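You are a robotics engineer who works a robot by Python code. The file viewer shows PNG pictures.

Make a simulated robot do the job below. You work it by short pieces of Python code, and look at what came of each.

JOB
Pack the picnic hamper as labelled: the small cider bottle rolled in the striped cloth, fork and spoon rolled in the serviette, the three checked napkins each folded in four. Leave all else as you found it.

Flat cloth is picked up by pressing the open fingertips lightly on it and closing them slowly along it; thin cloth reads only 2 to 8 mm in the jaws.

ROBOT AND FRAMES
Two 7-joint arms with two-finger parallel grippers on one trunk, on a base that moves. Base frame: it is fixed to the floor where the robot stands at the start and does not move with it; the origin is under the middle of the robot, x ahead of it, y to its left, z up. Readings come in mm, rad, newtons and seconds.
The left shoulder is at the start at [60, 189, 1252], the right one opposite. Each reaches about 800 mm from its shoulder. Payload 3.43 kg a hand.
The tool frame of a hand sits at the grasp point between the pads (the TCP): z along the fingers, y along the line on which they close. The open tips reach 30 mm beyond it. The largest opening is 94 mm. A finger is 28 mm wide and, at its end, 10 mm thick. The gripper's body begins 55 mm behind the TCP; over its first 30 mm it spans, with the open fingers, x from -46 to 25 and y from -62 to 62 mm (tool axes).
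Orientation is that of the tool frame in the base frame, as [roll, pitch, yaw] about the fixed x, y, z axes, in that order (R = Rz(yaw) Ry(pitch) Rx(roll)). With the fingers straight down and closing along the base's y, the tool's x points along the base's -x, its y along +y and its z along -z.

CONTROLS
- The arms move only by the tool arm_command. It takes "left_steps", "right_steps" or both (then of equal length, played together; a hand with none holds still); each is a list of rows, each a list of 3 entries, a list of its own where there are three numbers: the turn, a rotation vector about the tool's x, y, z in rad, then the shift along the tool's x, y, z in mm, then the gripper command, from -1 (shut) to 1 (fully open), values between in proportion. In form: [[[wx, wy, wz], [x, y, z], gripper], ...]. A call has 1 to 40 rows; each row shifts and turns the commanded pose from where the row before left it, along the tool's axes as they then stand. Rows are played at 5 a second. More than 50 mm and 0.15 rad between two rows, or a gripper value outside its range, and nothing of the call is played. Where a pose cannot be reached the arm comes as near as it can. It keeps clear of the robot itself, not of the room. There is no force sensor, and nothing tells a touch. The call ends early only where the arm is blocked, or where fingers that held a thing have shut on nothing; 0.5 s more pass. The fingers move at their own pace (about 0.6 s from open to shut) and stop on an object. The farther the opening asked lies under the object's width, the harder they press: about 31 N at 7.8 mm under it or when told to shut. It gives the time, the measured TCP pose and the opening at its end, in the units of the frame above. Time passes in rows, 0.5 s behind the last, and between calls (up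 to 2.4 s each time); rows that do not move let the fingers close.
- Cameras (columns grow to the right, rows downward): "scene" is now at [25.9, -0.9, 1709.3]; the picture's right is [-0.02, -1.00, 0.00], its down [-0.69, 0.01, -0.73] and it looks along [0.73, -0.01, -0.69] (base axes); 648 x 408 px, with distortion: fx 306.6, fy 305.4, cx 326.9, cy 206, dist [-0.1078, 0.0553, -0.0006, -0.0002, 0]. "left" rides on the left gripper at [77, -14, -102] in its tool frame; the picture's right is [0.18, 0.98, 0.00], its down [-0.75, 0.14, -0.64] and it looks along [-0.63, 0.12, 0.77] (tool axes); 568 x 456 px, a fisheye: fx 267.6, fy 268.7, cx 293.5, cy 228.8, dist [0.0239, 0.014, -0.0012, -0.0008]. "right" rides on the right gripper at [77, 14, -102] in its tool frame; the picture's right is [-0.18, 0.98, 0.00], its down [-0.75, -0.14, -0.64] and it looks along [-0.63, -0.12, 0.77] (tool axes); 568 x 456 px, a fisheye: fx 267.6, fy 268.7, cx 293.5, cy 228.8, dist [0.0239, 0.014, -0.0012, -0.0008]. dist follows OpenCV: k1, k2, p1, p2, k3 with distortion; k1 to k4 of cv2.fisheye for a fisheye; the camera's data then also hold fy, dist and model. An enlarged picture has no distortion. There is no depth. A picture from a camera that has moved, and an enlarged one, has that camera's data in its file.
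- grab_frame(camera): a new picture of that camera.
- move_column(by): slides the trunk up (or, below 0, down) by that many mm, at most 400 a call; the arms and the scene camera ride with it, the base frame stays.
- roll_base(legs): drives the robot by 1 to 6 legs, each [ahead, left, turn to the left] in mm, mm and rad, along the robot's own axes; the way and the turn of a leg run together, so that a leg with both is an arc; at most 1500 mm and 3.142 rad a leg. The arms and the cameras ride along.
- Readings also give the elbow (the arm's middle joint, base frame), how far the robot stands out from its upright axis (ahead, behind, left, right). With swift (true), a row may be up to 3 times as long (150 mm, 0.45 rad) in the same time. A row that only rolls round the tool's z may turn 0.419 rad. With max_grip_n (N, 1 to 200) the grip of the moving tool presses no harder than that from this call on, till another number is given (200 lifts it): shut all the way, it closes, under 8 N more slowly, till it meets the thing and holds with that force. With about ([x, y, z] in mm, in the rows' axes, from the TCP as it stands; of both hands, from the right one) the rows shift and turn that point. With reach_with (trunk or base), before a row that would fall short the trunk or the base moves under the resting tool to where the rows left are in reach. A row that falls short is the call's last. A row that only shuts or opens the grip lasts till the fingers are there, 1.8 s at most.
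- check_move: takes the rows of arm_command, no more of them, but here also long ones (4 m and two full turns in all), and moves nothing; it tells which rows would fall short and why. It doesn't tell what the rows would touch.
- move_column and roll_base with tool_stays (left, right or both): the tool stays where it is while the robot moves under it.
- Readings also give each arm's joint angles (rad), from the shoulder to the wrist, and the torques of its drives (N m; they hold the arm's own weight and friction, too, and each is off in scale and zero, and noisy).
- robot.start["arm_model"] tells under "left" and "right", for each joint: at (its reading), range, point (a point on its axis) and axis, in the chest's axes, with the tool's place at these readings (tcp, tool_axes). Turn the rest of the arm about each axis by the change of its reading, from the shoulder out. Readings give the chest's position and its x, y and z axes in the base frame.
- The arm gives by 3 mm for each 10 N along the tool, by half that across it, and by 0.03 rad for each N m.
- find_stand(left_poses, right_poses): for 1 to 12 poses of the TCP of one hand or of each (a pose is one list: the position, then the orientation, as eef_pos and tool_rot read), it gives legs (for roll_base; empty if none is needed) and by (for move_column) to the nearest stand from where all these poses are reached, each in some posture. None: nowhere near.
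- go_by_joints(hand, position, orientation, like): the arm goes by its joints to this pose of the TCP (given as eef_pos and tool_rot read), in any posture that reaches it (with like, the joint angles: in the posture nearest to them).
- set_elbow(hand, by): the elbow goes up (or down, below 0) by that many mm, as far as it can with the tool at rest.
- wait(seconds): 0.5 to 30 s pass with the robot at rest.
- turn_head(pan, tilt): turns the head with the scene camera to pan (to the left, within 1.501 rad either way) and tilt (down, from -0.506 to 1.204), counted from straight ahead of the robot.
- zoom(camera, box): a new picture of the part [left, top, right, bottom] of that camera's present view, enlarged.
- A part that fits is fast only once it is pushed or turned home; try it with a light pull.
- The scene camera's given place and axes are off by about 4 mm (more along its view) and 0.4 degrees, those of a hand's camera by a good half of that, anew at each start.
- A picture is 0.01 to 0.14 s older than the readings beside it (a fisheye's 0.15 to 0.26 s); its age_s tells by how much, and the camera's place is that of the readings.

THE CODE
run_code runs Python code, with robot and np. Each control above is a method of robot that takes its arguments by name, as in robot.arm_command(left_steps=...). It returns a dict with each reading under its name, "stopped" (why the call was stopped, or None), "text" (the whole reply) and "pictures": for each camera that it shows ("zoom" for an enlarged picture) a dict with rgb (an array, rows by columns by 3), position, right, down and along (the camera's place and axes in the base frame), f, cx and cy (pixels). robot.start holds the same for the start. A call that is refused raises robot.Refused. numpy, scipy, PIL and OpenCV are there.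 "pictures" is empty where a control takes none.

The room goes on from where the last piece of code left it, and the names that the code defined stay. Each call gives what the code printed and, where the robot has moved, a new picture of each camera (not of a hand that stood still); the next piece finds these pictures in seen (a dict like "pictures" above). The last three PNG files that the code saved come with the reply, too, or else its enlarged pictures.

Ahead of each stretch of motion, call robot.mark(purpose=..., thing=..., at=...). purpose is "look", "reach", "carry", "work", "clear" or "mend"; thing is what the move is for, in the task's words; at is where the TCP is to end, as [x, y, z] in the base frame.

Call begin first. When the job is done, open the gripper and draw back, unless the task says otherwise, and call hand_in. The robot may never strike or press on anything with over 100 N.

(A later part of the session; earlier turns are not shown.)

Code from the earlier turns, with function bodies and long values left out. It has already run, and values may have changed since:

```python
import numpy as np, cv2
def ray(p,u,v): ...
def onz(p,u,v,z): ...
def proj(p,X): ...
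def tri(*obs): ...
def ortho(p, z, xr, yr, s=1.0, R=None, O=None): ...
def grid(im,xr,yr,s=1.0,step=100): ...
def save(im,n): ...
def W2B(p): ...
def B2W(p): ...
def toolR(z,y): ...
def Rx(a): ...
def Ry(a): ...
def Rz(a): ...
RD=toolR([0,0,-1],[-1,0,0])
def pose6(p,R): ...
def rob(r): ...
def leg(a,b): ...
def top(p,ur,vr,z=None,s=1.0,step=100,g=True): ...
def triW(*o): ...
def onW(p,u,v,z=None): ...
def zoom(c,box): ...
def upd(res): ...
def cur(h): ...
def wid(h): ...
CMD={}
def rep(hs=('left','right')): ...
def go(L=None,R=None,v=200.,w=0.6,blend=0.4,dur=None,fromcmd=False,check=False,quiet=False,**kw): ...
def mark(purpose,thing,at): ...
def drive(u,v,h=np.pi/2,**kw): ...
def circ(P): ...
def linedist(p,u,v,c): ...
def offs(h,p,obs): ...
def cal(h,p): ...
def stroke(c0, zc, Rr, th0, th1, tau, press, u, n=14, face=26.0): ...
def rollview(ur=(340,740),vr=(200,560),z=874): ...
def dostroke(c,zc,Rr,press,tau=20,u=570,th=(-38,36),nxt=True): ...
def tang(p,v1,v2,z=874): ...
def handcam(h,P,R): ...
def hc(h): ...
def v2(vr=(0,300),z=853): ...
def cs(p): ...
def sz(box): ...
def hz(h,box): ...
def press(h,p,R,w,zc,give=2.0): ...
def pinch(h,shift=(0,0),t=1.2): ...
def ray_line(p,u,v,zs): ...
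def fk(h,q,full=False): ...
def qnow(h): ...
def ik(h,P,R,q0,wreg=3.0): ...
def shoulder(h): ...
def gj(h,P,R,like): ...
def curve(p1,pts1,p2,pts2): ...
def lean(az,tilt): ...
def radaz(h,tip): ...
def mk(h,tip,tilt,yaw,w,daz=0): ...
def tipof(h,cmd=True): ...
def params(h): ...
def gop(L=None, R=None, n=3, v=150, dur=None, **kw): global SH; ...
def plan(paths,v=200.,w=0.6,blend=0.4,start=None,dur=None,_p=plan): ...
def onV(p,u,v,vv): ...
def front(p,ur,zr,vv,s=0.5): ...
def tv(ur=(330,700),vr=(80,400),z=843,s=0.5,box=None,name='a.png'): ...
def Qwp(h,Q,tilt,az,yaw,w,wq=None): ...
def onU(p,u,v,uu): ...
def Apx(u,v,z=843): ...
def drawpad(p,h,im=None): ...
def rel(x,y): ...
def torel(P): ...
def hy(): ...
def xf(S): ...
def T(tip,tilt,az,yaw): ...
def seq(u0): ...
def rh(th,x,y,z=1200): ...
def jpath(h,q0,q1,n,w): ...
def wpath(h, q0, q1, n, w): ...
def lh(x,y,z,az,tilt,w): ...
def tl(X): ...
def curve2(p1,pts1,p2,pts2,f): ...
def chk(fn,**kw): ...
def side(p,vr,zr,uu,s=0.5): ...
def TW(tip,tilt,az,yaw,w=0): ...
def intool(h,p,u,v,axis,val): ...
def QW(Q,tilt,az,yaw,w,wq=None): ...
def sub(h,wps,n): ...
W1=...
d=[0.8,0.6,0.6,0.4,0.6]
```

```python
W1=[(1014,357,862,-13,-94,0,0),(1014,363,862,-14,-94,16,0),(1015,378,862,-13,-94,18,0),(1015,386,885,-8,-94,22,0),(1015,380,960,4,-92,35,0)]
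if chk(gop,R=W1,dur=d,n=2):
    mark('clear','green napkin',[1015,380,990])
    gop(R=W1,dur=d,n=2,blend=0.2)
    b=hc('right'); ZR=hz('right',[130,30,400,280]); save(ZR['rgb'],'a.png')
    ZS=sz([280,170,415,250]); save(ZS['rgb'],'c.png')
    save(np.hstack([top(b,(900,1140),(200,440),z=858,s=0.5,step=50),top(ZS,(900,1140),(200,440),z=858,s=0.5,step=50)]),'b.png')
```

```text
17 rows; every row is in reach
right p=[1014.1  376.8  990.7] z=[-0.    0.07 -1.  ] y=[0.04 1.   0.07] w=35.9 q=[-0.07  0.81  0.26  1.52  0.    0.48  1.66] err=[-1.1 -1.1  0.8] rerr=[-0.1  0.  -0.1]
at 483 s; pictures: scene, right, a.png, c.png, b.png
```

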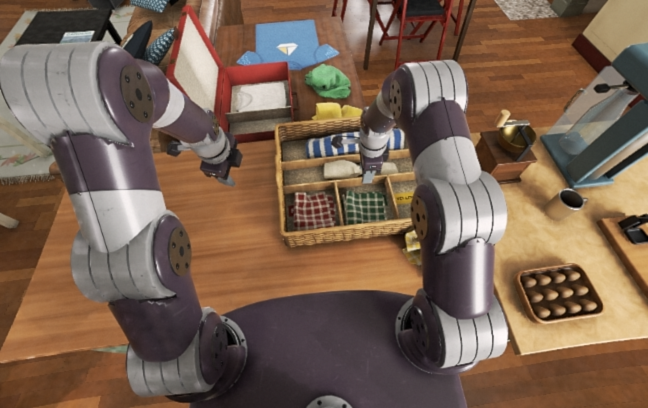

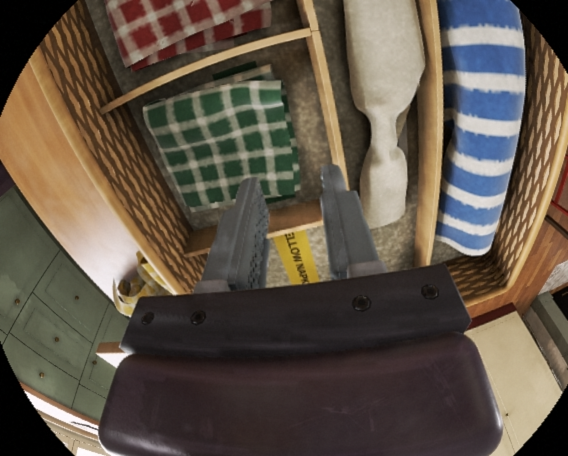

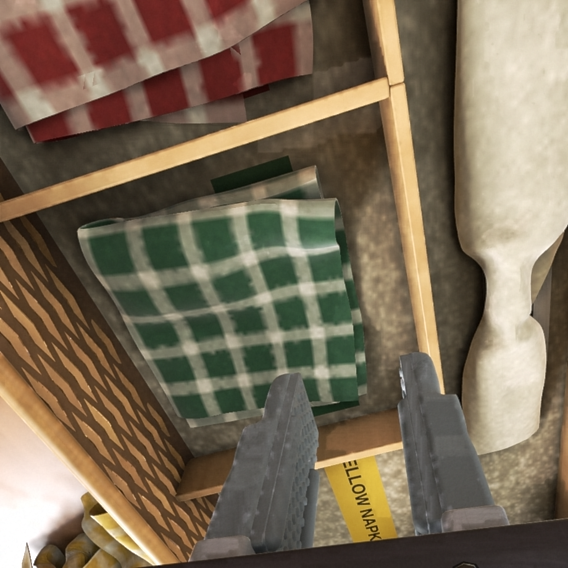

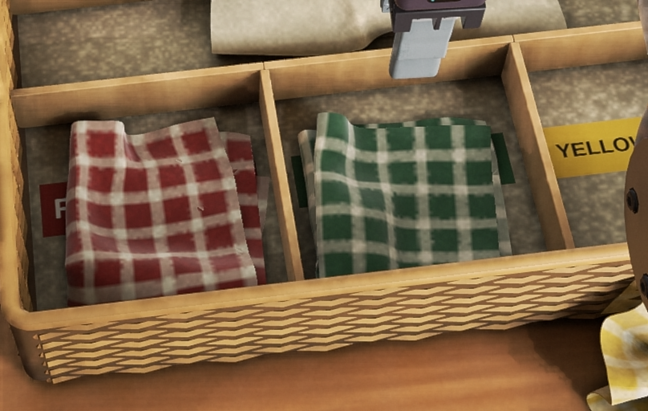

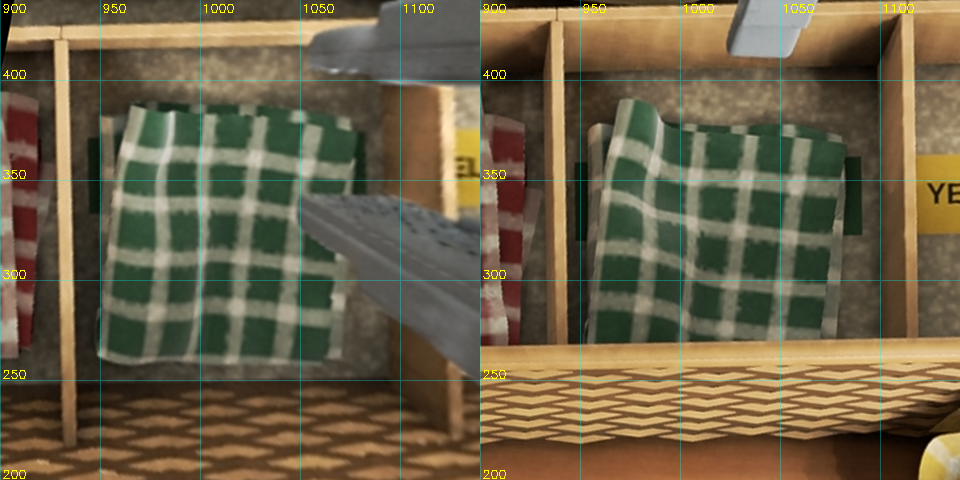

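```python
mark('reach','yellow napkin',[1075,265,990])
res=drive(915,-250)
for h in ('left','right'): CMD[h]=cur(h)
rep()
b=hc('right'); ZR=hz('right',[130,130,330,300]); save(ZR['rgb'],'a.png')
ZS=sz([340,170,460,280]); save(ZS['rgb'],'c.png')
```

```text
robot [ 908.324 -254.314    1.569]
left p=[ 723.2  228.3 1100.3] z=[ 0.01  0.28 -0.96] y=[0.27 0.92 0.27] w=53.0 q=[ 0.    0.56 -0.06  2.09  0.02  0.27 -1.87] err=[0. 0. 0.] rerr=[0. 0. 0.]
right p=[1071.7  264.5  991.1] z=[-0.    0.07 -1.  ] y=[0.03 1.   0.07] w=35.9 q=[-0.07  0.81  0.26  1.52  0.    0.48  1.66] err=[0. 0. 0.] rerr=[0. 0. 0.]
at 485 s; pictures: scene, right, left, a.png, c.png
```

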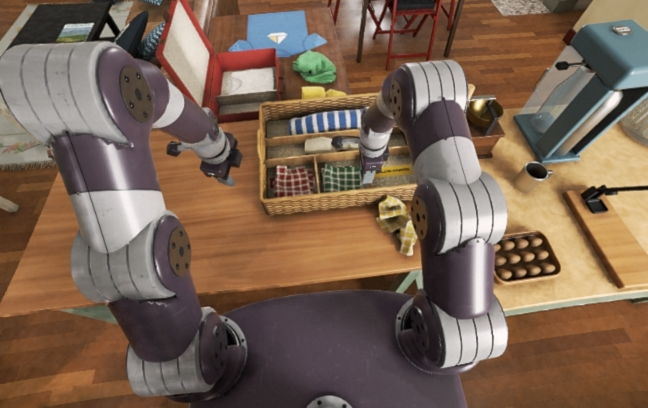

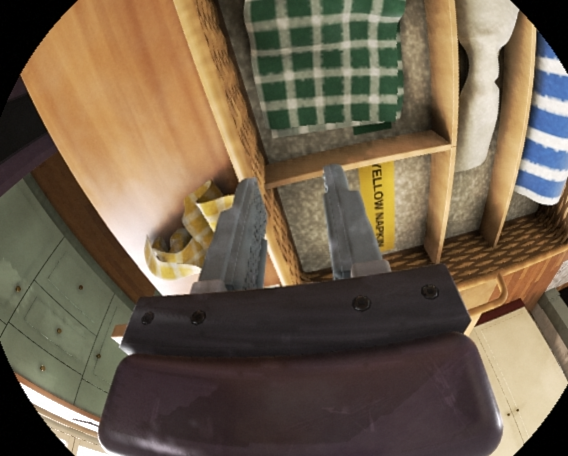

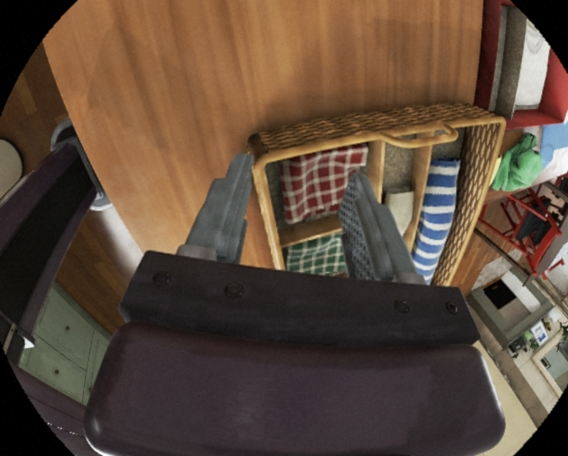

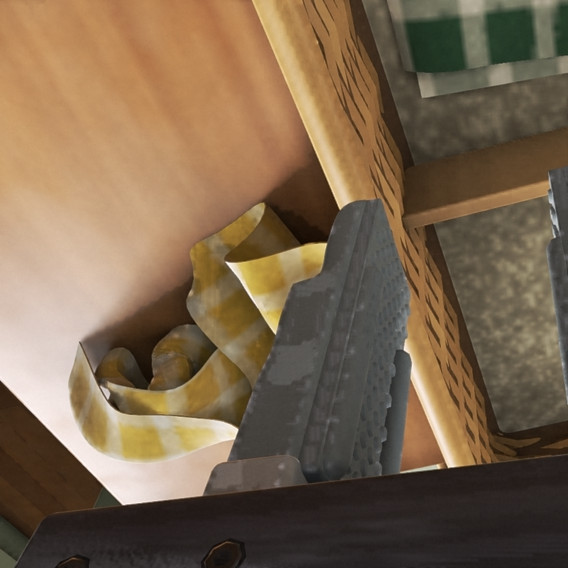

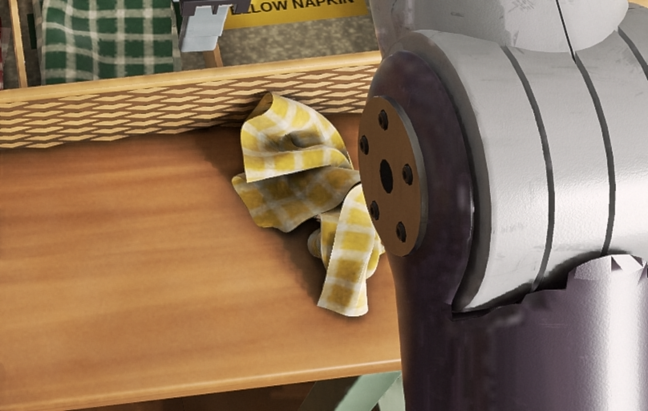

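```python
ZS2=sz([368,188,428,262]); save(ZS2['rgb'],'a.png')
ZR2=hz('right',[135,170,245,290]); save(ZR2['rgb'],'b.png')
for nm,a_,b_ in (('near',(80,342),(317,306)),('top',(225,262),(248,183)),('c3',(188,250),(231,181)),('back',(264,202),(268,92))):
    X,e=triW((ZR,*a_),(ZS,*b_)); print(nm,X.round(0),e)
```

```text
near [1157.   60.  836.] [0.5, 0.5]
top [1116.  162.  865.] [0.8, 0.8]
c3 [1100.  158.  879.] [1.3, 1.3]
back [1105.  207.  914.] [29.3, 29.3]
at 485 s; pictures: a.png, b.png
```

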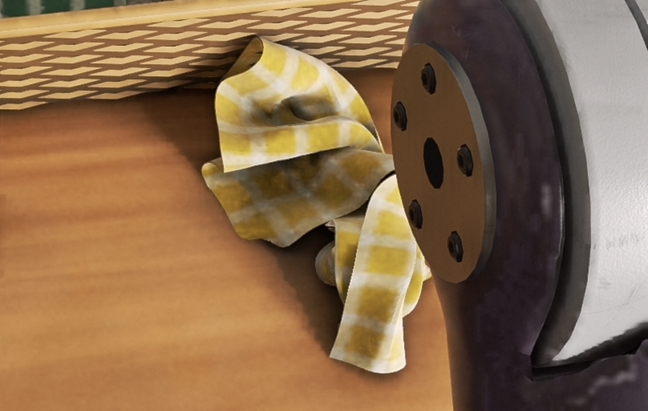

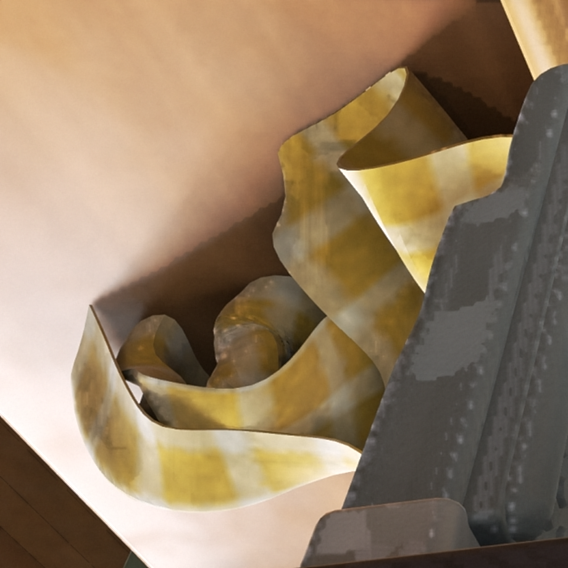

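```python
f=lambda X:X.round(0)
dy=-6
print('corner',triW((ZR2,338,165),(ZS2,224,172+dy)))
print('edge toward +u'); E1=curve2(ZR2,[(360,200),(385,235),(425,290)],ZS2,[(224,172+dy),(290,158+dy),(345,146+dy),(380,152+dy)],f)
print('edge toward hamper'); E2=curve2(ZR2,[(370,167),(420,156),(470,141),(508,135)],ZS2,[(224,172+dy),(218,130+dy),(215,95+dy),(225,75+dy),(258,38+dy)],f)
print('under layer'); E3=curve2(ZR2,[(405,68),(340,108),(281,148),(285,195),(275,245),(325,315)],ZS2,[(222,158+dy),(203,170+dy),(220,205+dy),(238,236+dy),(283,247+dy),(320,225+dy),(360,208+dy)],f)
print('near flap'); E4=curve2(ZR2,[(91,305),(110,350),(135,400),(165,428),(240,432),(330,438)],ZS2,[(330,357+dy),(343,310+dy),(355,260+dy),(368,200+dy),(392,174+dy)],f)
E5=curve2(ZR2,[(80,340),(72,380),(85,445)],ZS2,[(330,357+dy),(360,367+dy),(385,373+dy),(405,368+dy)],f)
```

```text
corner (array([1114.064,  163.913,  868.5  ]), [0.1, 0.1])
edge toward +u
(360, 200) [215. 420. 869.] [1124.  165.  869.] [0.2, 0.2]
(385, 235) [226. 421. 869.] [1135.  166.  869.] [0.2, 0.2]
(425, 290) [244. 423. 869.] [1153.  169.  869.] [0.1, 0.1]
edge toward hamper
(370, 167) [205. 427. 873.] [1114.  173.  873.] [0.0, 0.0]
(420, 156) [206. 439. 871.] [1115.  184.  871.] [0.1, 0.1]
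(470, 141) [208. 449. 866.] [1117.  195.  866.] [0.0, 0.0]
(508, 135) [209. 458. 865.] [1118.  204.  865.] [0.0, 0.0]
under layer
(405, 68) [199. 434. 842.] [1108.  179.  842.] [1.4, 1.4]
(340, 108) [198. 420. 856.] [1107.  165.  856.] [0.7, 0.7]
(281, 148) [207. 398. 850.] [1116.  144.  850.] [0.0, 0.0]
(285, 195) [198. 415. 890.] [1107.  160.  890.] [0.0, 0.0]
(275, 245) [236. 381. 847.] [1145.  126.  847.] [0.2, 0.2]
(325, 315) [256. 388. 856.] [1165.  133.  856.] [0.1, 0.1]
near flap
(91, 305) [248. 317. 839.] [1157.   62.  839.] [0.6, 0.6]
(110, 350) [252. 327. 856.] [1160.   72.  856.] [0.2, 0.2]
(135, 400) [255. 340. 875.] [1164.   85.  875.] [0.1, 0.1]
(165, 428) [259. 350. 885.] [1168.   95.  885.] [0.0, 0.0]
(240, 432) [266. 366. 884.] [1175.  112.  884.] [0.1, 0.1]
(330, 438) [275. 387. 883.] [1184.  132.  883.] [0.1, 0.1]
(80, 340) [254. 311. 844.] [1163.   57.  844.] [0.1, 0.1]
(72, 380) [264. 305. 849.] [1173.   50.  849.] [0.0, 0.0]
(85, 445) [282. 301. 857.] [1190.   46.  857.] [0.6, 0.6]
at 485 s; pictures: none, as the robot has not moved
```

```python
SH={h:shoulder(h) for h in ('left','right')}
C=np.array([1114,164,868.5]); dg=np.array([np.cos(np.radians(46)),np.sin(np.radians(46)),0])
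pre=Qwp('right',C-38*dg+[0,0,8],62,46,46,40)
print(np.round(pre,0),params('right').round(0))
W1=[(1075,200,968,16,-55,38,0),(1082,155,945,40,-10,40,-8),pre]
if chk(gop,R=W1,v=150):
    mark('reach','yellow napkin',mk('right',pre[:3],*pre[3:])[0])
    gop(R=W1,v=150)
    ZR3=hz('right',[190,60,390,260]); save(ZR3['rgb'],'a.png')
```

```text
[1094.  143.  894.   62.   46.   40.  -45.] [1072.  267.  961.    4.  -92.   35.    0.]
27 rows; every row is in reach
right p=[1075.1  124.9  908.1] z=[ 0.61  0.64 -0.47] y=[-0.32 -0.34 -0.88] w=38.9 q=[-0.68  1.07  0.64  1.75  1.29 -1.15 -1.22] err=[-0.7  0.6 -0.1] rerr=[ 0.1 -0.1  0.2]
at 491 s; pictures: scene, right, a.png
```

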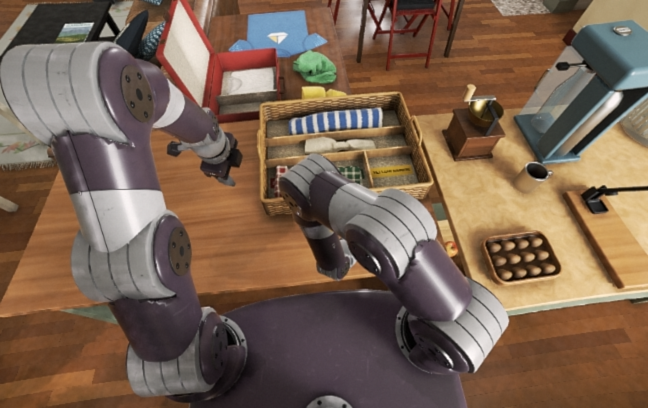

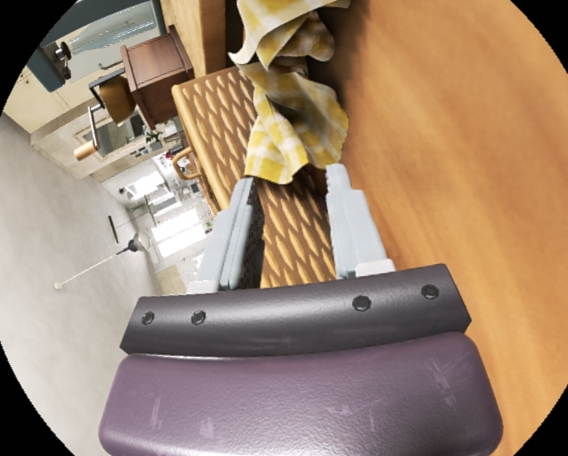

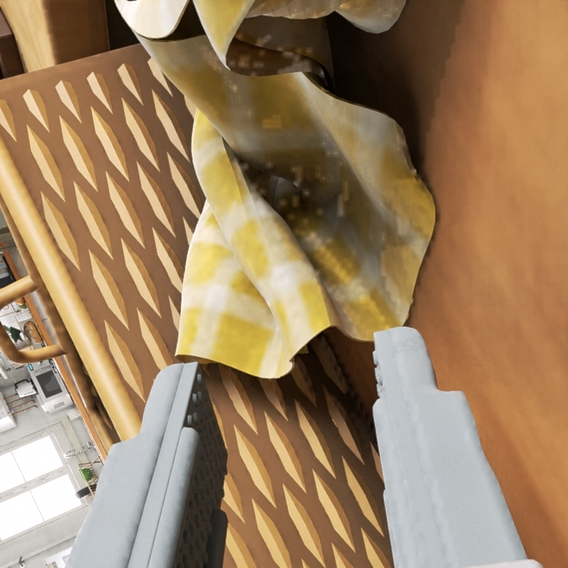

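```python
ZR4=hz('right',[270,105,360,195]); save(ZR4['rgb'],'a.png')
print('corner',triW((ZR2,338,165),(ZR3,332,323)))
print('edge +u'); curve2(ZR2,[(360,200),(385,235),(425,290)],ZR3,[(332,323),(318,280),(290,235),(250,190),(235,150)],f)
print('edge +v'); curve2(ZR2,[(370,167),(420,156),(470,141),(508,135)],ZR3,[(332,323),(310,342),(293,358),(290,372),(275,378),(220,365),(175,357)],f)
print('under'); curve2(ZR2,[(405,68),(375,88),(340,108),(281,148),(285,195),(275,245)],ZR3,[(335,327),(360,340),(385,335),(408,322),(420,265),(436,210),(415,170),(400,125),(335,95)],f);
```

```text
corner (array([1113.134,  163.538,  867.048]), [1.4, 1.4])
edge +u
(360, 200) [218. 417. 865.] [1127.  163.  865.] [0.0, 0.0]
(385, 235) [229. 419. 865.] [1138.  164.  865.] [0.1, 0.1]
(425, 290) [246. 422. 867.] [1155.  168.  867.] [0.1, 0.1]
edge +v
(370, 167) [198. 433. 884.] [1107.  178.  884.] [0.1, 0.1]
(420, 156) [201. 443. 881.] [1110.  188.  881.] [0.0, 0.0]
(470, 141) [207. 450. 868.] [1116.  195.  868.] [0.0, 0.0]
(508, 135) [209. 458. 866.] [1118.  204.  866.] [0.0, 0.0]
under
(405, 68) [197. 433. 842.] [1106.  179.  842.] [0.0, 0.0]
(375, 88) [196. 428. 851.] [1105.  173.  851.] [0.0, 0.0]
(340, 108) [196. 421. 859.] [1105.  166.  859.] [0.0, 0.0]
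(281, 148) [213. 392. 838.] [1122.  137.  838.] [0.0, 0.0]
(285, 195) [225. 387. 841.] [1134.  133.  841.] [0.0, 0.0]
(275, 245) [235. 381. 848.] [1144.  127.  848.] [0.2, 0.2]
at 491 s; pictures: a.png
```

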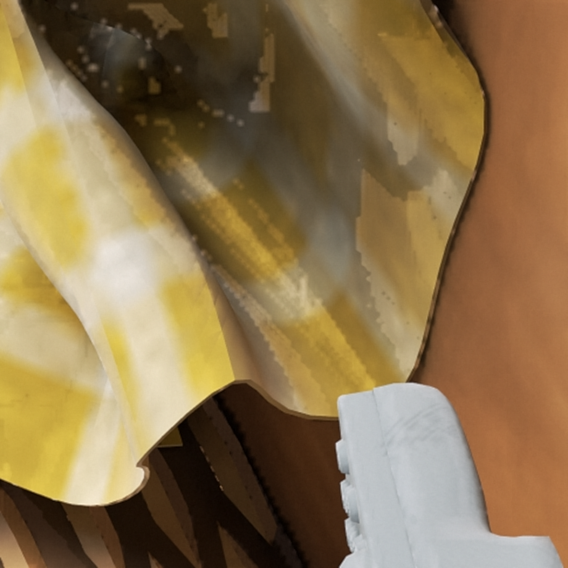

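```python
W1=[(1105,115,922,38,38,38,-35),(1160,62,915,2,22,35,0)]
if chk(gop,R=W1,v=130):
    mark('reach','yellow napkin',[1160,62,945])
    gop(R=W1,v=130)
    ZR5=hz('right',[190,60,390,260]); save(ZR5['rgb'],'a.png')
```

```text
12 rows; every row is in reach
right p=[1159.5   62.6  944.5] z=[ 0.01  0.03 -1.  ] y=[-0.93 -0.38 -0.02] w=35.9 q=[ 0.23  0.55  0.6   2.08 -0.   -0.12 -0.62] err=[-0.3  1.6 -0.5] rerr=[-0.1 -0.   0.1]
at 495 s; pictures: scene, right, a.png
```

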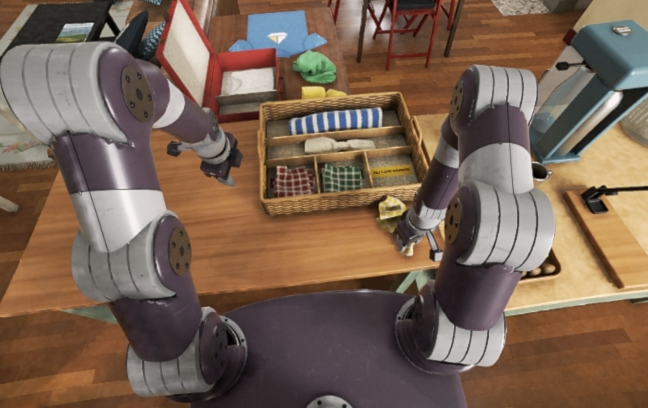

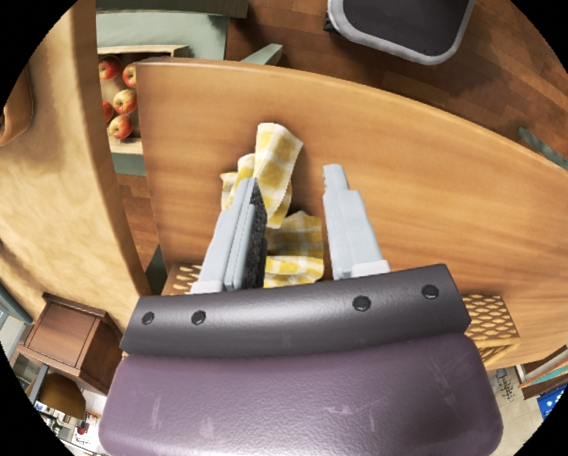

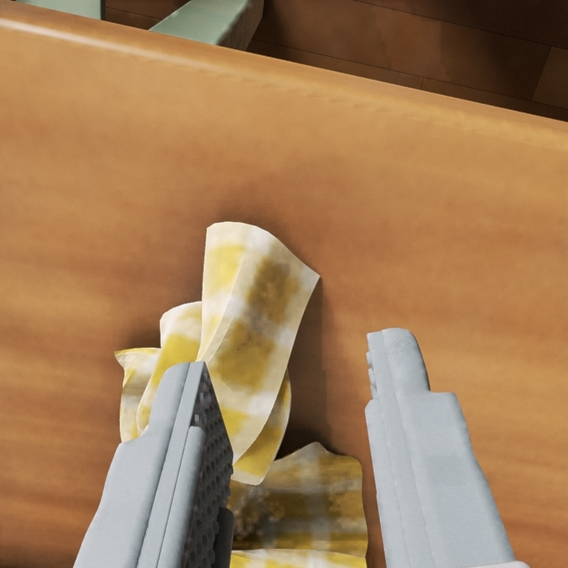

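```python
ZR6=hz('right',[215,110,320,230]); save(ZR6['rgb'],'a.png')
print('corner',triW((ZR2,91,305),(ZR5,320,275)),onW(ZR5,320,275,842))
print('left edge'); curve2(ZR2,[(110,350),(135,400),(165,428),(240,432)],ZR5,[(320,275),(300,325),(285,375),(272,410),(250,445),(232,465)],f)
print('front edge'); curve2(ZR2,[(80,340),(72,380),(85,445)],ZR5,[(320,275),(290,252),(265,229),(240,222),(215,222),(206,232)],f);
```

```text
corner (array([1153.112,   63.681,  841.312]), [1.3, 1.3]) [1152.077   62.65   842.   ]
left edge
(110, 350) [248. 331. 861.] [1157.   76.  861.] [0.1, 0.1]
(135, 400) [252. 344. 880.] [1161.   89.  880.] [0.0, 0.0]
(165, 428) [256. 352. 888.] [1165.   98.  888.] [0.1, 0.1]
(240, 432) [263. 368. 886.] [1172.  113.  886.] [1.3, 1.3]
front edge
(80, 340) [254. 311. 844.] [1163.   56.  844.] [0.0, 0.0]
(72, 380) [265. 304. 848.] [1173.   49.  848.] [0.0, 0.0]
(85, 445) [280. 304. 860.] [1189.   49.  860.] [0.0, 0.0]
at 495 s; pictures: a.png
```

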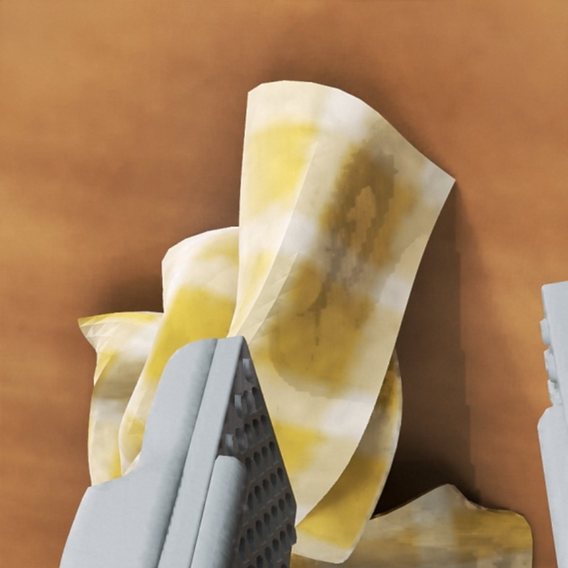

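```python
az=14; dg=np.array([np.cos(np.radians(az)),np.sin(np.radians(az)),0]); w=31
def byinner(P,z): return (np.r_[P,z+30]-dg*w/2,Rz(az)@RD,w)
wp=[byinner((1172,58),884),byinner((1181,62),866),byinner((1188,66),849)]
if chk(go,R=wp,v=[70,45,35],fromcmd=True):
    mark('reach','yellow napkin',wp[-1][0])
    go(R=wp,v=[70,45,35],fromcmd=True)
    ZR6=hz('right',[215,110,365,260]); save(ZR6['rgb'],'a.png')
    ZS=sz([368,215,428,275]); save(ZS['rgb'],'b.png')
```

```text
10 rows; every row is in reach
right p=[1172.7   63.6  879.1] z=[-0. -0. -1.] y=[-0.97 -0.24  0.  ] w=31.7 q=[ 0.28  0.77  0.64  1.88 -0.   -0.16 -0.52] err=[-0.3  1.3  0.1] rerr=[-0.1  0.1  0. ]
at 497 s; pictures: scene, right, a.png, b.png
```

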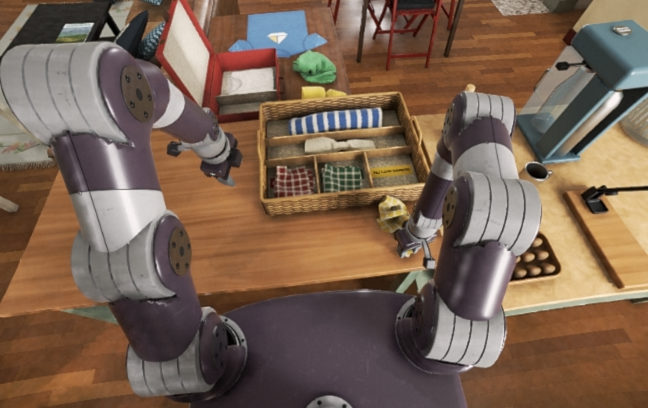

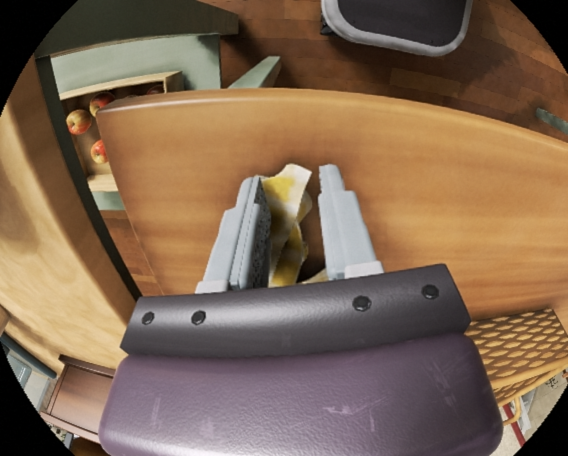

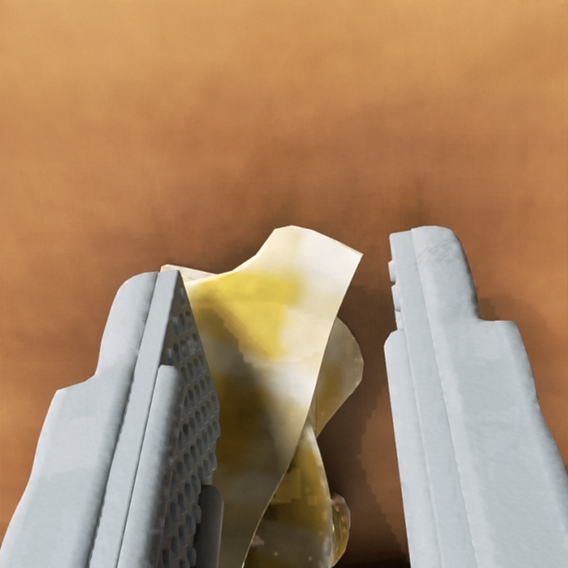

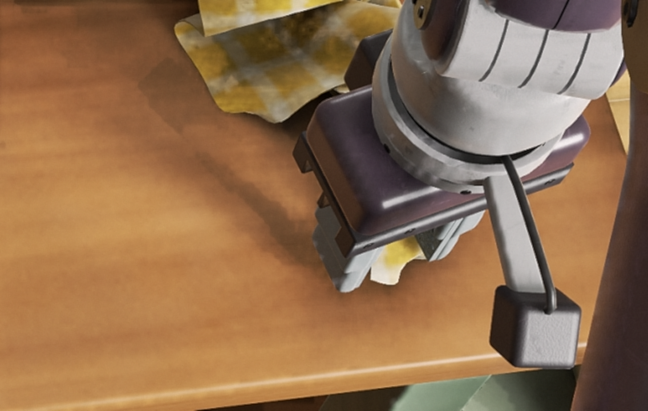

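```python
pL,RL_=cur('right')
ZR7=hz('right',[255,150,340,235]); save(ZR7['rgb'],'a.png')
ZS2=sz([392,240,422,265]); save(ZS2['rgb'],'b.png')
for dy in (0,-5,-10):
    X,e=triW((ZR6,362,254),(ZS,370,280+dy)); print(dy,X.round(0),tl(X),e)
for s in (1,-1):
    print([proj(ZS,[W2B(pL+RL_@[x,s*(15.8+t),30])]).round(0) for x in (10,) for t in (0,10)])
for z in (842,848,854,860): X=onW(ZR6,362,254,z); print(z,X.round(0),tl(X))
```

```text
0 [1164.   40.  864.] [20. 14. 15.] [1.9, 1.9]
-5 [1164.   42.  863.] [19. 13. 16.] [0.9, 0.9]
-10 [1165.   43.  862.] [18. 13. 17.] [0.1, 0.1]
[array([[349., 267.]]), array([[328., 275.]])]
[array([[414., 244.]]), array([[435., 236.]])]
842 [1162.   54.  842.] [ 7. 12. 37.]
848 [1163.   51.  848.] [10. 13. 31.]
854 [1164.   47.  854.] [13. 13. 25.]
860 [1164.   44.  860.] [17. 13. 19.]
at 497 s; pictures: a.png, b.png
```

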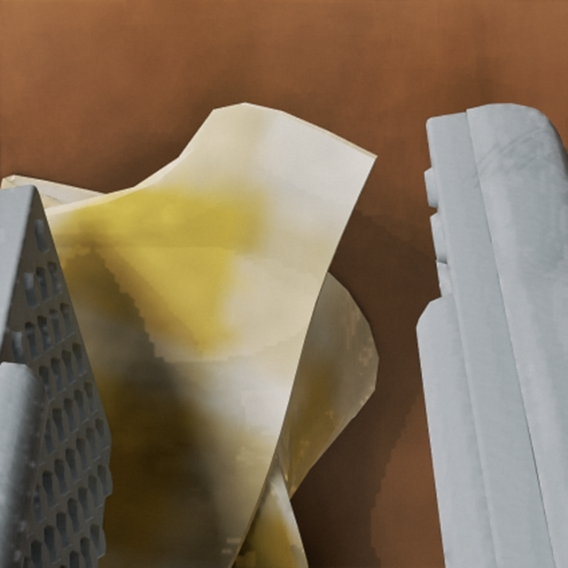

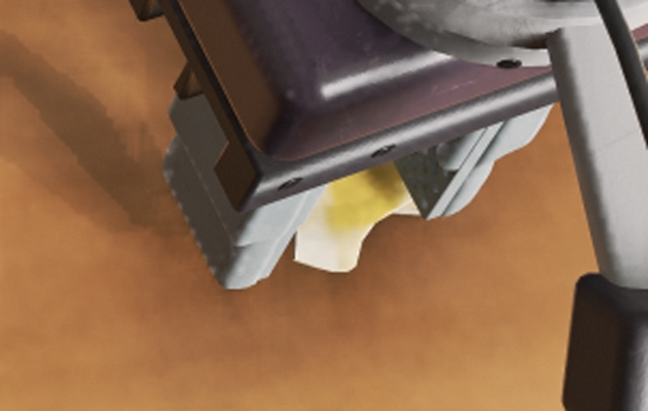

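```python
def byinner(P,z,az,w,wq=None):
    dg=np.array([np.cos(np.radians(az)),np.sin(np.radians(az)),0]); return (np.r_[P,z+30]-dg*(w if wq is None else wq)/2,Rz(az)@RD,w)
wp=[byinner((1188,66),849,20,40),byinner((1188,65),847,34,40),byinner((1188,65),843,34,40)]
if chk(go,R=wp,dur=[0.4,0.6,0.4],fromcmd=True):
    go(R=wp,dur=[0.4,0.6,0.4],fromcmd=True)
    ZR7=hz('right',[235,140,355,260]); save(ZR7['rgb'],'a.png')
    ZS2=sz([392,240,422,265]); save(ZS2['rgb'],'b.png')
```

```text
9 rows; every row is in reach
right p=[1171.1   54.8  872.7] z=[-0.  0. -1.] y=[-0.83 -0.56  0.  ] w=38.3 q=[ 0.28  0.78  0.67  1.88 -0.02 -0.2  -0.86] err=[-0.3  0.9 -0.3] rerr=[0.1 0.2 0.1]
at 499 s; pictures: scene, right, a.png, b.png
```

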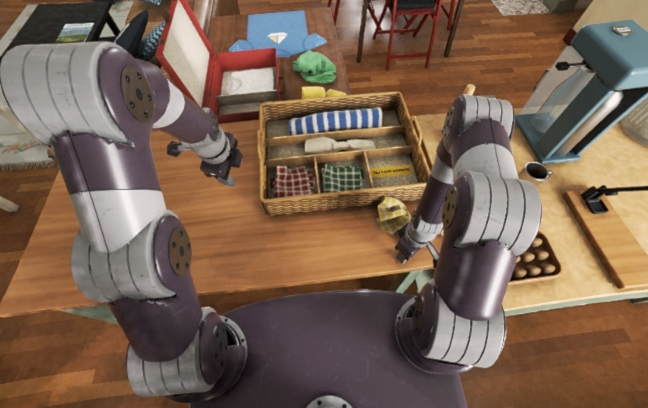

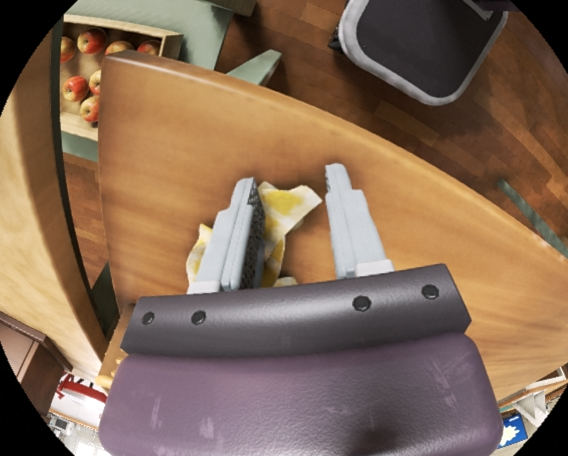

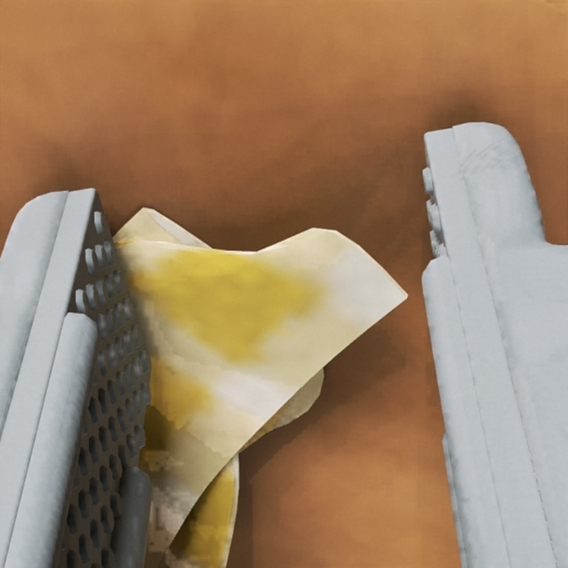

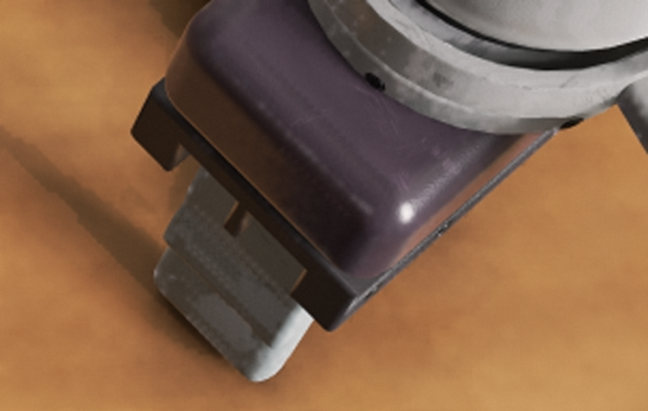

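```python
pL,RL_=cur('right')
X,e=triW((ZR6,362,254),(ZR7,407,297)); print('corner',X.round(0),tl(X),e)
X,e=triW((ZR6,162,265),(ZR7,145,208)); print('under1',X.round(0),tl(X),e)
X,e=triW((ZR6,292,226),(ZR7,315,229)); print('edge bump',X.round(0),tl(X),e)
curve2(ZR7,[(323,368),(322,395),(290,422)],ZR6,[(335,317),(355,340),(363,362),(360,385),(335,410),(318,435)],lambda X:(X.round(0),tl(X)));
curve2(ZR7,[(238,455),(236,520)],ZR6,[(308,425),(320,450),(330,490),(333,550)],lambda X:(X.round(0),tl(X)));
```

```text
corner [1166.   35.  877.] [14. 15. -5.] [0.6, 0.6]
under1 [1192.   41.  869.] [23. -9.  4.] [1.4, 1.4]
edge bump [1175.   37.  867.] [17.  7.  5.] [0.4, 0.4]
(323, 368) [258. 305. 869.] (array([1167.,   51.,  869.]), array([1., 6., 4.])) [0.0, 0.0]
(322, 395) [255. 312. 864.] (array([1164.,   58.,  864.]), array([-6.,  5.,  8.])) [0.0, 0.0]
(290, 422) [252. 327. 852.] (array([1161.,   72.,  852.]), array([-20.,  -2.,  21.])) [0.0, 0.0]
(238, 455) [261. 323. 868.] (array([1170.,   68.,  868.]), array([-12.,  -7.,   5.])) [1.0, 1.0]
(236, 520) [259. 328. 872.] (array([1168.,   74.,  872.]), array([-17.,  -8.,   1.])) [0.0, 0.0]
at 499 s; pictures: none, as the robot has not moved
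```

```python
dg=np.array([np.cos(np.radians(34)),np.sin(np.radians(34))]); P0=np.array([1188,65.])
wp=[byinner(P0-8*dg,841.5,34,40),byinner(P0-45*dg,839.8,34,0,2),byinner(P0-45*dg,839.8,34,0,2)]
if chk(go,R=wp,dur=[0.4,1.4,0.4],fromcmd=True):
    go(R=wp,dur=[0.4,1.4,0.4],blend=0.2,fromcmd=True,max_grip_n=200)
    ZR7=hz('right',[225,140,345,260]); save(ZR7['rgb'],'a.png')
    ZS2=sz([385,232,425,270]); save(ZS2['rgb'],'b.png')
```

```text
13 rows; every row is in reach
right p=[1149.8   40.9  871.7] z=[ 0.01  0.01 -1.  ] y=[-0.83 -0.56 -0.01] w=2.0 q=[ 0.2   0.77  0.71  1.92  0.02 -0.27 -0.82] err=[-0.1  1.7  1.9] rerr=[ 0.4 -0.3 -0. ]
at 502 s; pictures: scene, right, a.png, b.png
```

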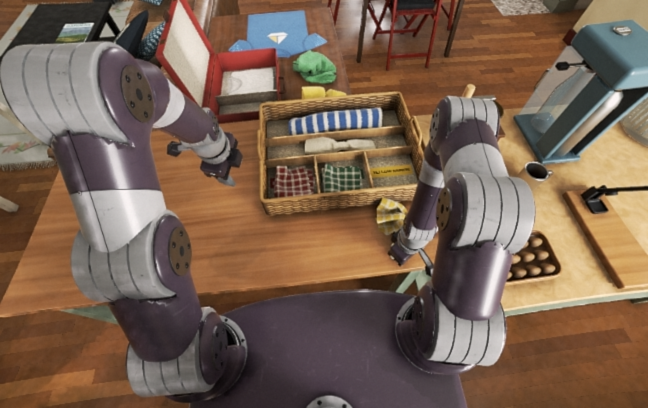

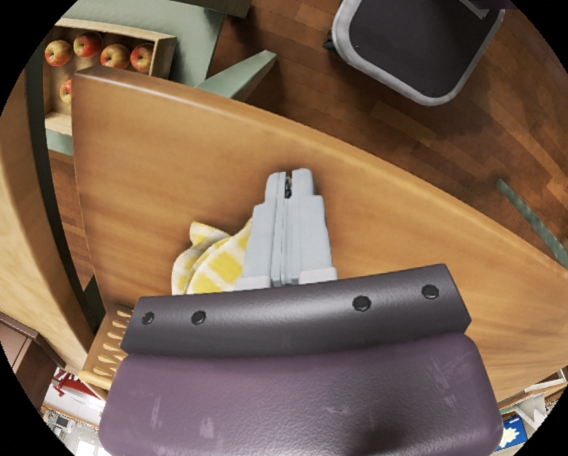

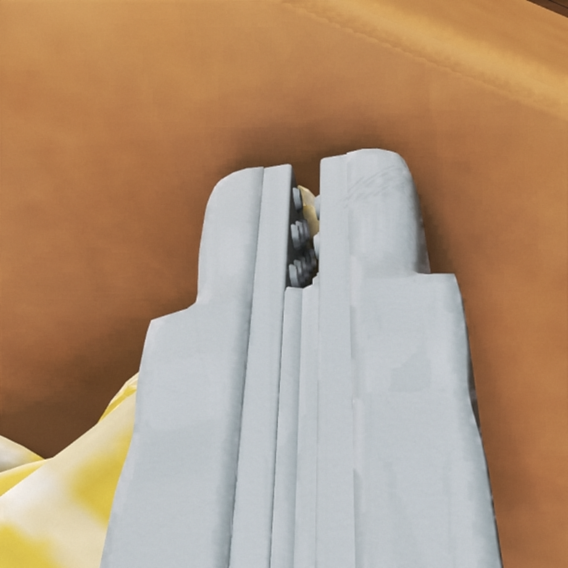

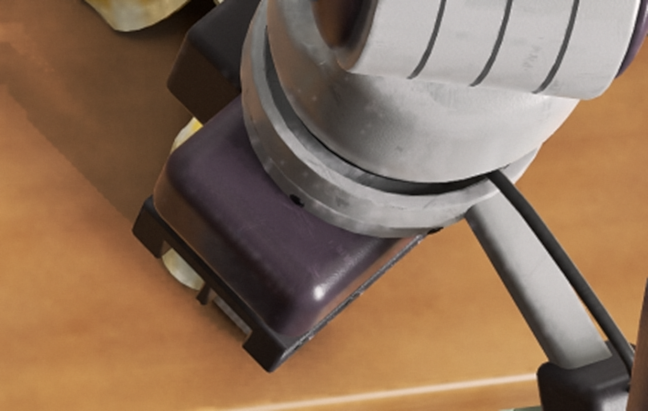

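```python
SH={h:shoulder(h) for h in ('left','right')}
W1=[(1150,48,870,3,36,0,0),(1135,95,965,8,50,0,0)]
if chk(gop,R=W1,v=[60,120]):
    mark('carry','yellow napkin',[1135,90,995])
    gop(R=W1,v=[60,120])
    ZR7=hz('right',[205,110,365,270]); save(ZR7['rgb'],'a.png')
    ZS2=sz([365,180,445,260]); save(ZS2['rgb'],'b.png')
    a=hc('left'); save(a['rgb'],'c.png')
```

```text
9 rows; every row is in reach
right p=[1133.9   92.2  994.8] z=[ 0.01  0.13 -0.99] y=[-0.64 -0.76 -0.11] w=2.0 q=[ 0.12  0.38  0.56  2.14 -0.04 -0.08 -0.95] err=[-0.6  1.3  0.1] rerr=[-0.2  0.2  0.1]
at 504 s; pictures: scene, right, a.png, b.png, c.png
```

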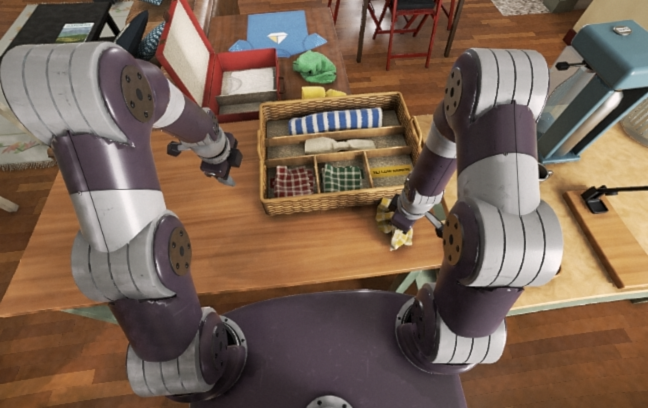

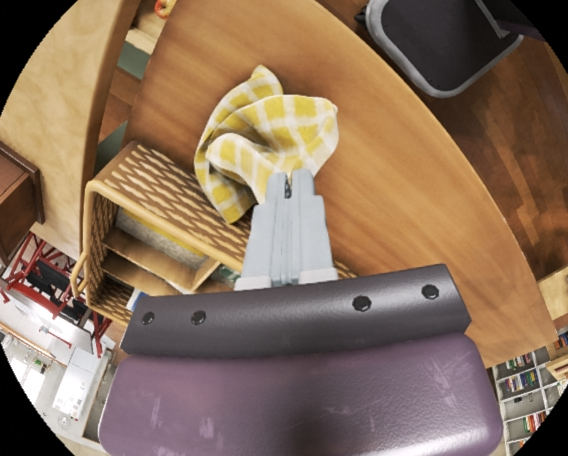

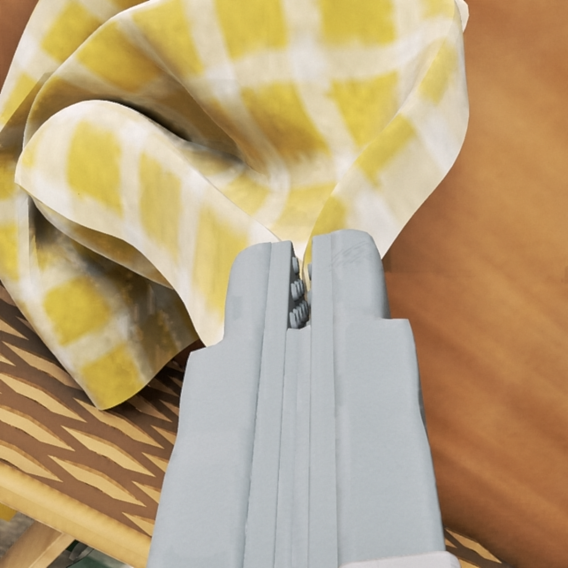

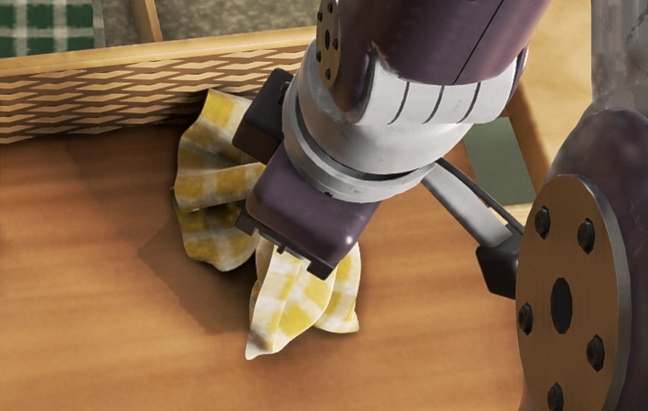

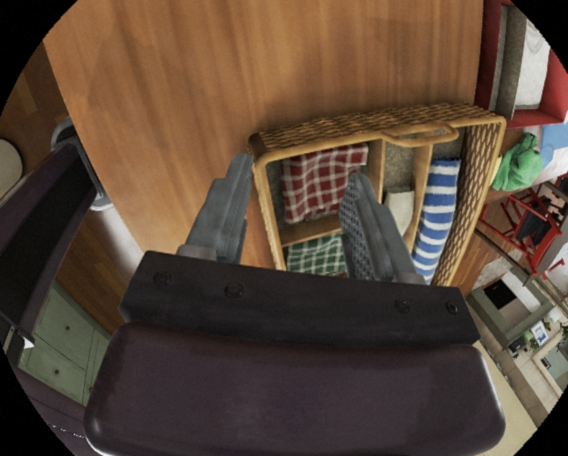

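```python
W1=[(1100,115,1080,22,70,0,0),(1020,140,1210,42,90,0,-12)]
if chk(gop,R=W1,v=150):
    mark('carry','yellow napkin',[1020,120,1232])
    gop(R=W1,v=150)
    ZR7=hz('right',[150,10,450,290]); save(ZR7['rgb'],'a.png')
    ZS2=sz([330,140,450,260]); save(ZS2['rgb'],'b.png')
```

```text
11 rows; every row is in reach
right p=[1019.5  120.6 1232.1] z=[-0.02  0.67 -0.74] y=[-0.01 -0.74 -0.67] w=2.0 q=[-0.41 -0.14  0.02  2.58  1.52 -0.25 -2.78] err=[-1.1  0.6 -0.2] rerr=[0.  0.1 0. ]
at 508 s; pictures: scene, right, a.png, b.png
```

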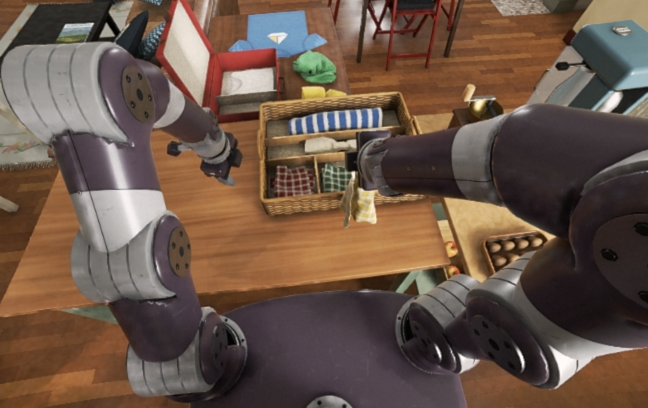

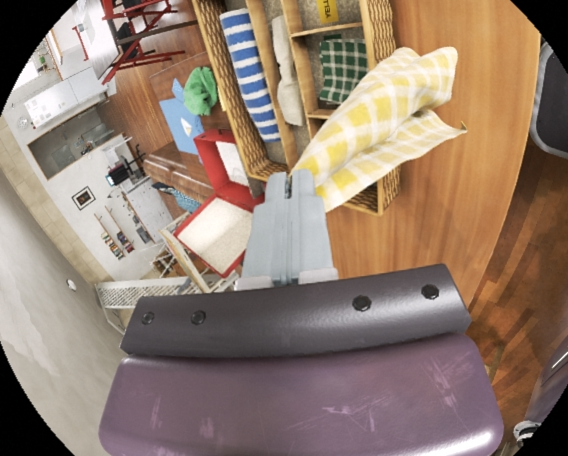

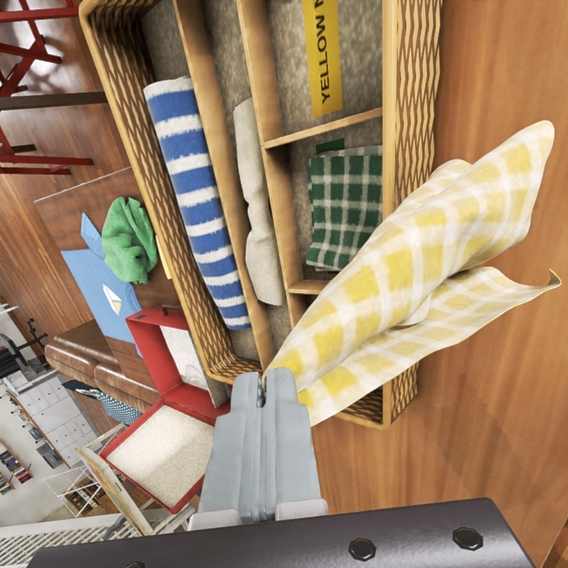

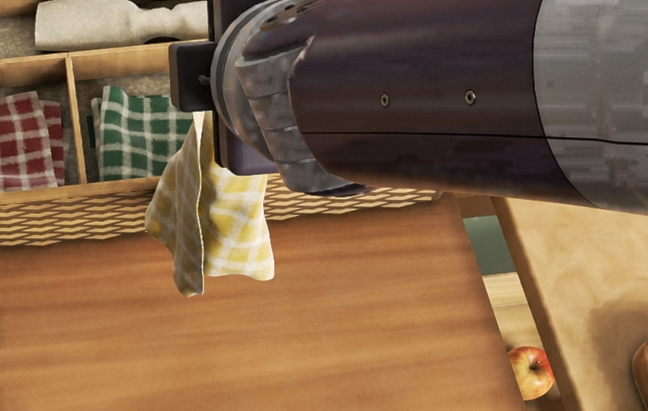

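```python
S=(228,-210,np.radians(30.5))
x,y,z=torel(cur('right')[0]); end=[S[0]+y*np.cos(S[2])+x*np.sin(S[2]),S[1]+y*np.sin(S[2])-x*np.cos(S[2]),z]
mark('carry','yellow napkin',end)
res=drive(*S)
for h in ('left','right'): CMD[h]=cur(h)
rep(); H=hy(); SH={h:shoulder(h) for h in ('left','right')}
ZR=hz('right',[260,20,500,260]); save(ZR['rgb'],'a.png')
ZS=sz([320,150,400,240]); save(ZS['rgb'],'b.png')
```

```text
robot [ 228.828 -205.964    0.528]
left p=[ 546.2  200.5 1099.2] z=[ 0.24  0.14 -0.96] y=[0.94 0.23 0.26] w=53.0 q=[ 0.    0.56 -0.04  2.08  0.02  0.27 -1.87] err=[0. 0. 0.] rerr=[0. 0. 0.]
right p=[ 602.9 -110.9 1231.8] z=[ 0.56  0.36 -0.74] y=[-0.65 -0.37 -0.67] w=2.0 q=[-0.41 -0.14  0.02  2.58  1.52 -0.25 -2.78] err=[0. 0. 0.] rerr=[0. 0. 0.]
at 514 s; pictures: scene, right, left, a.png, b.png
```

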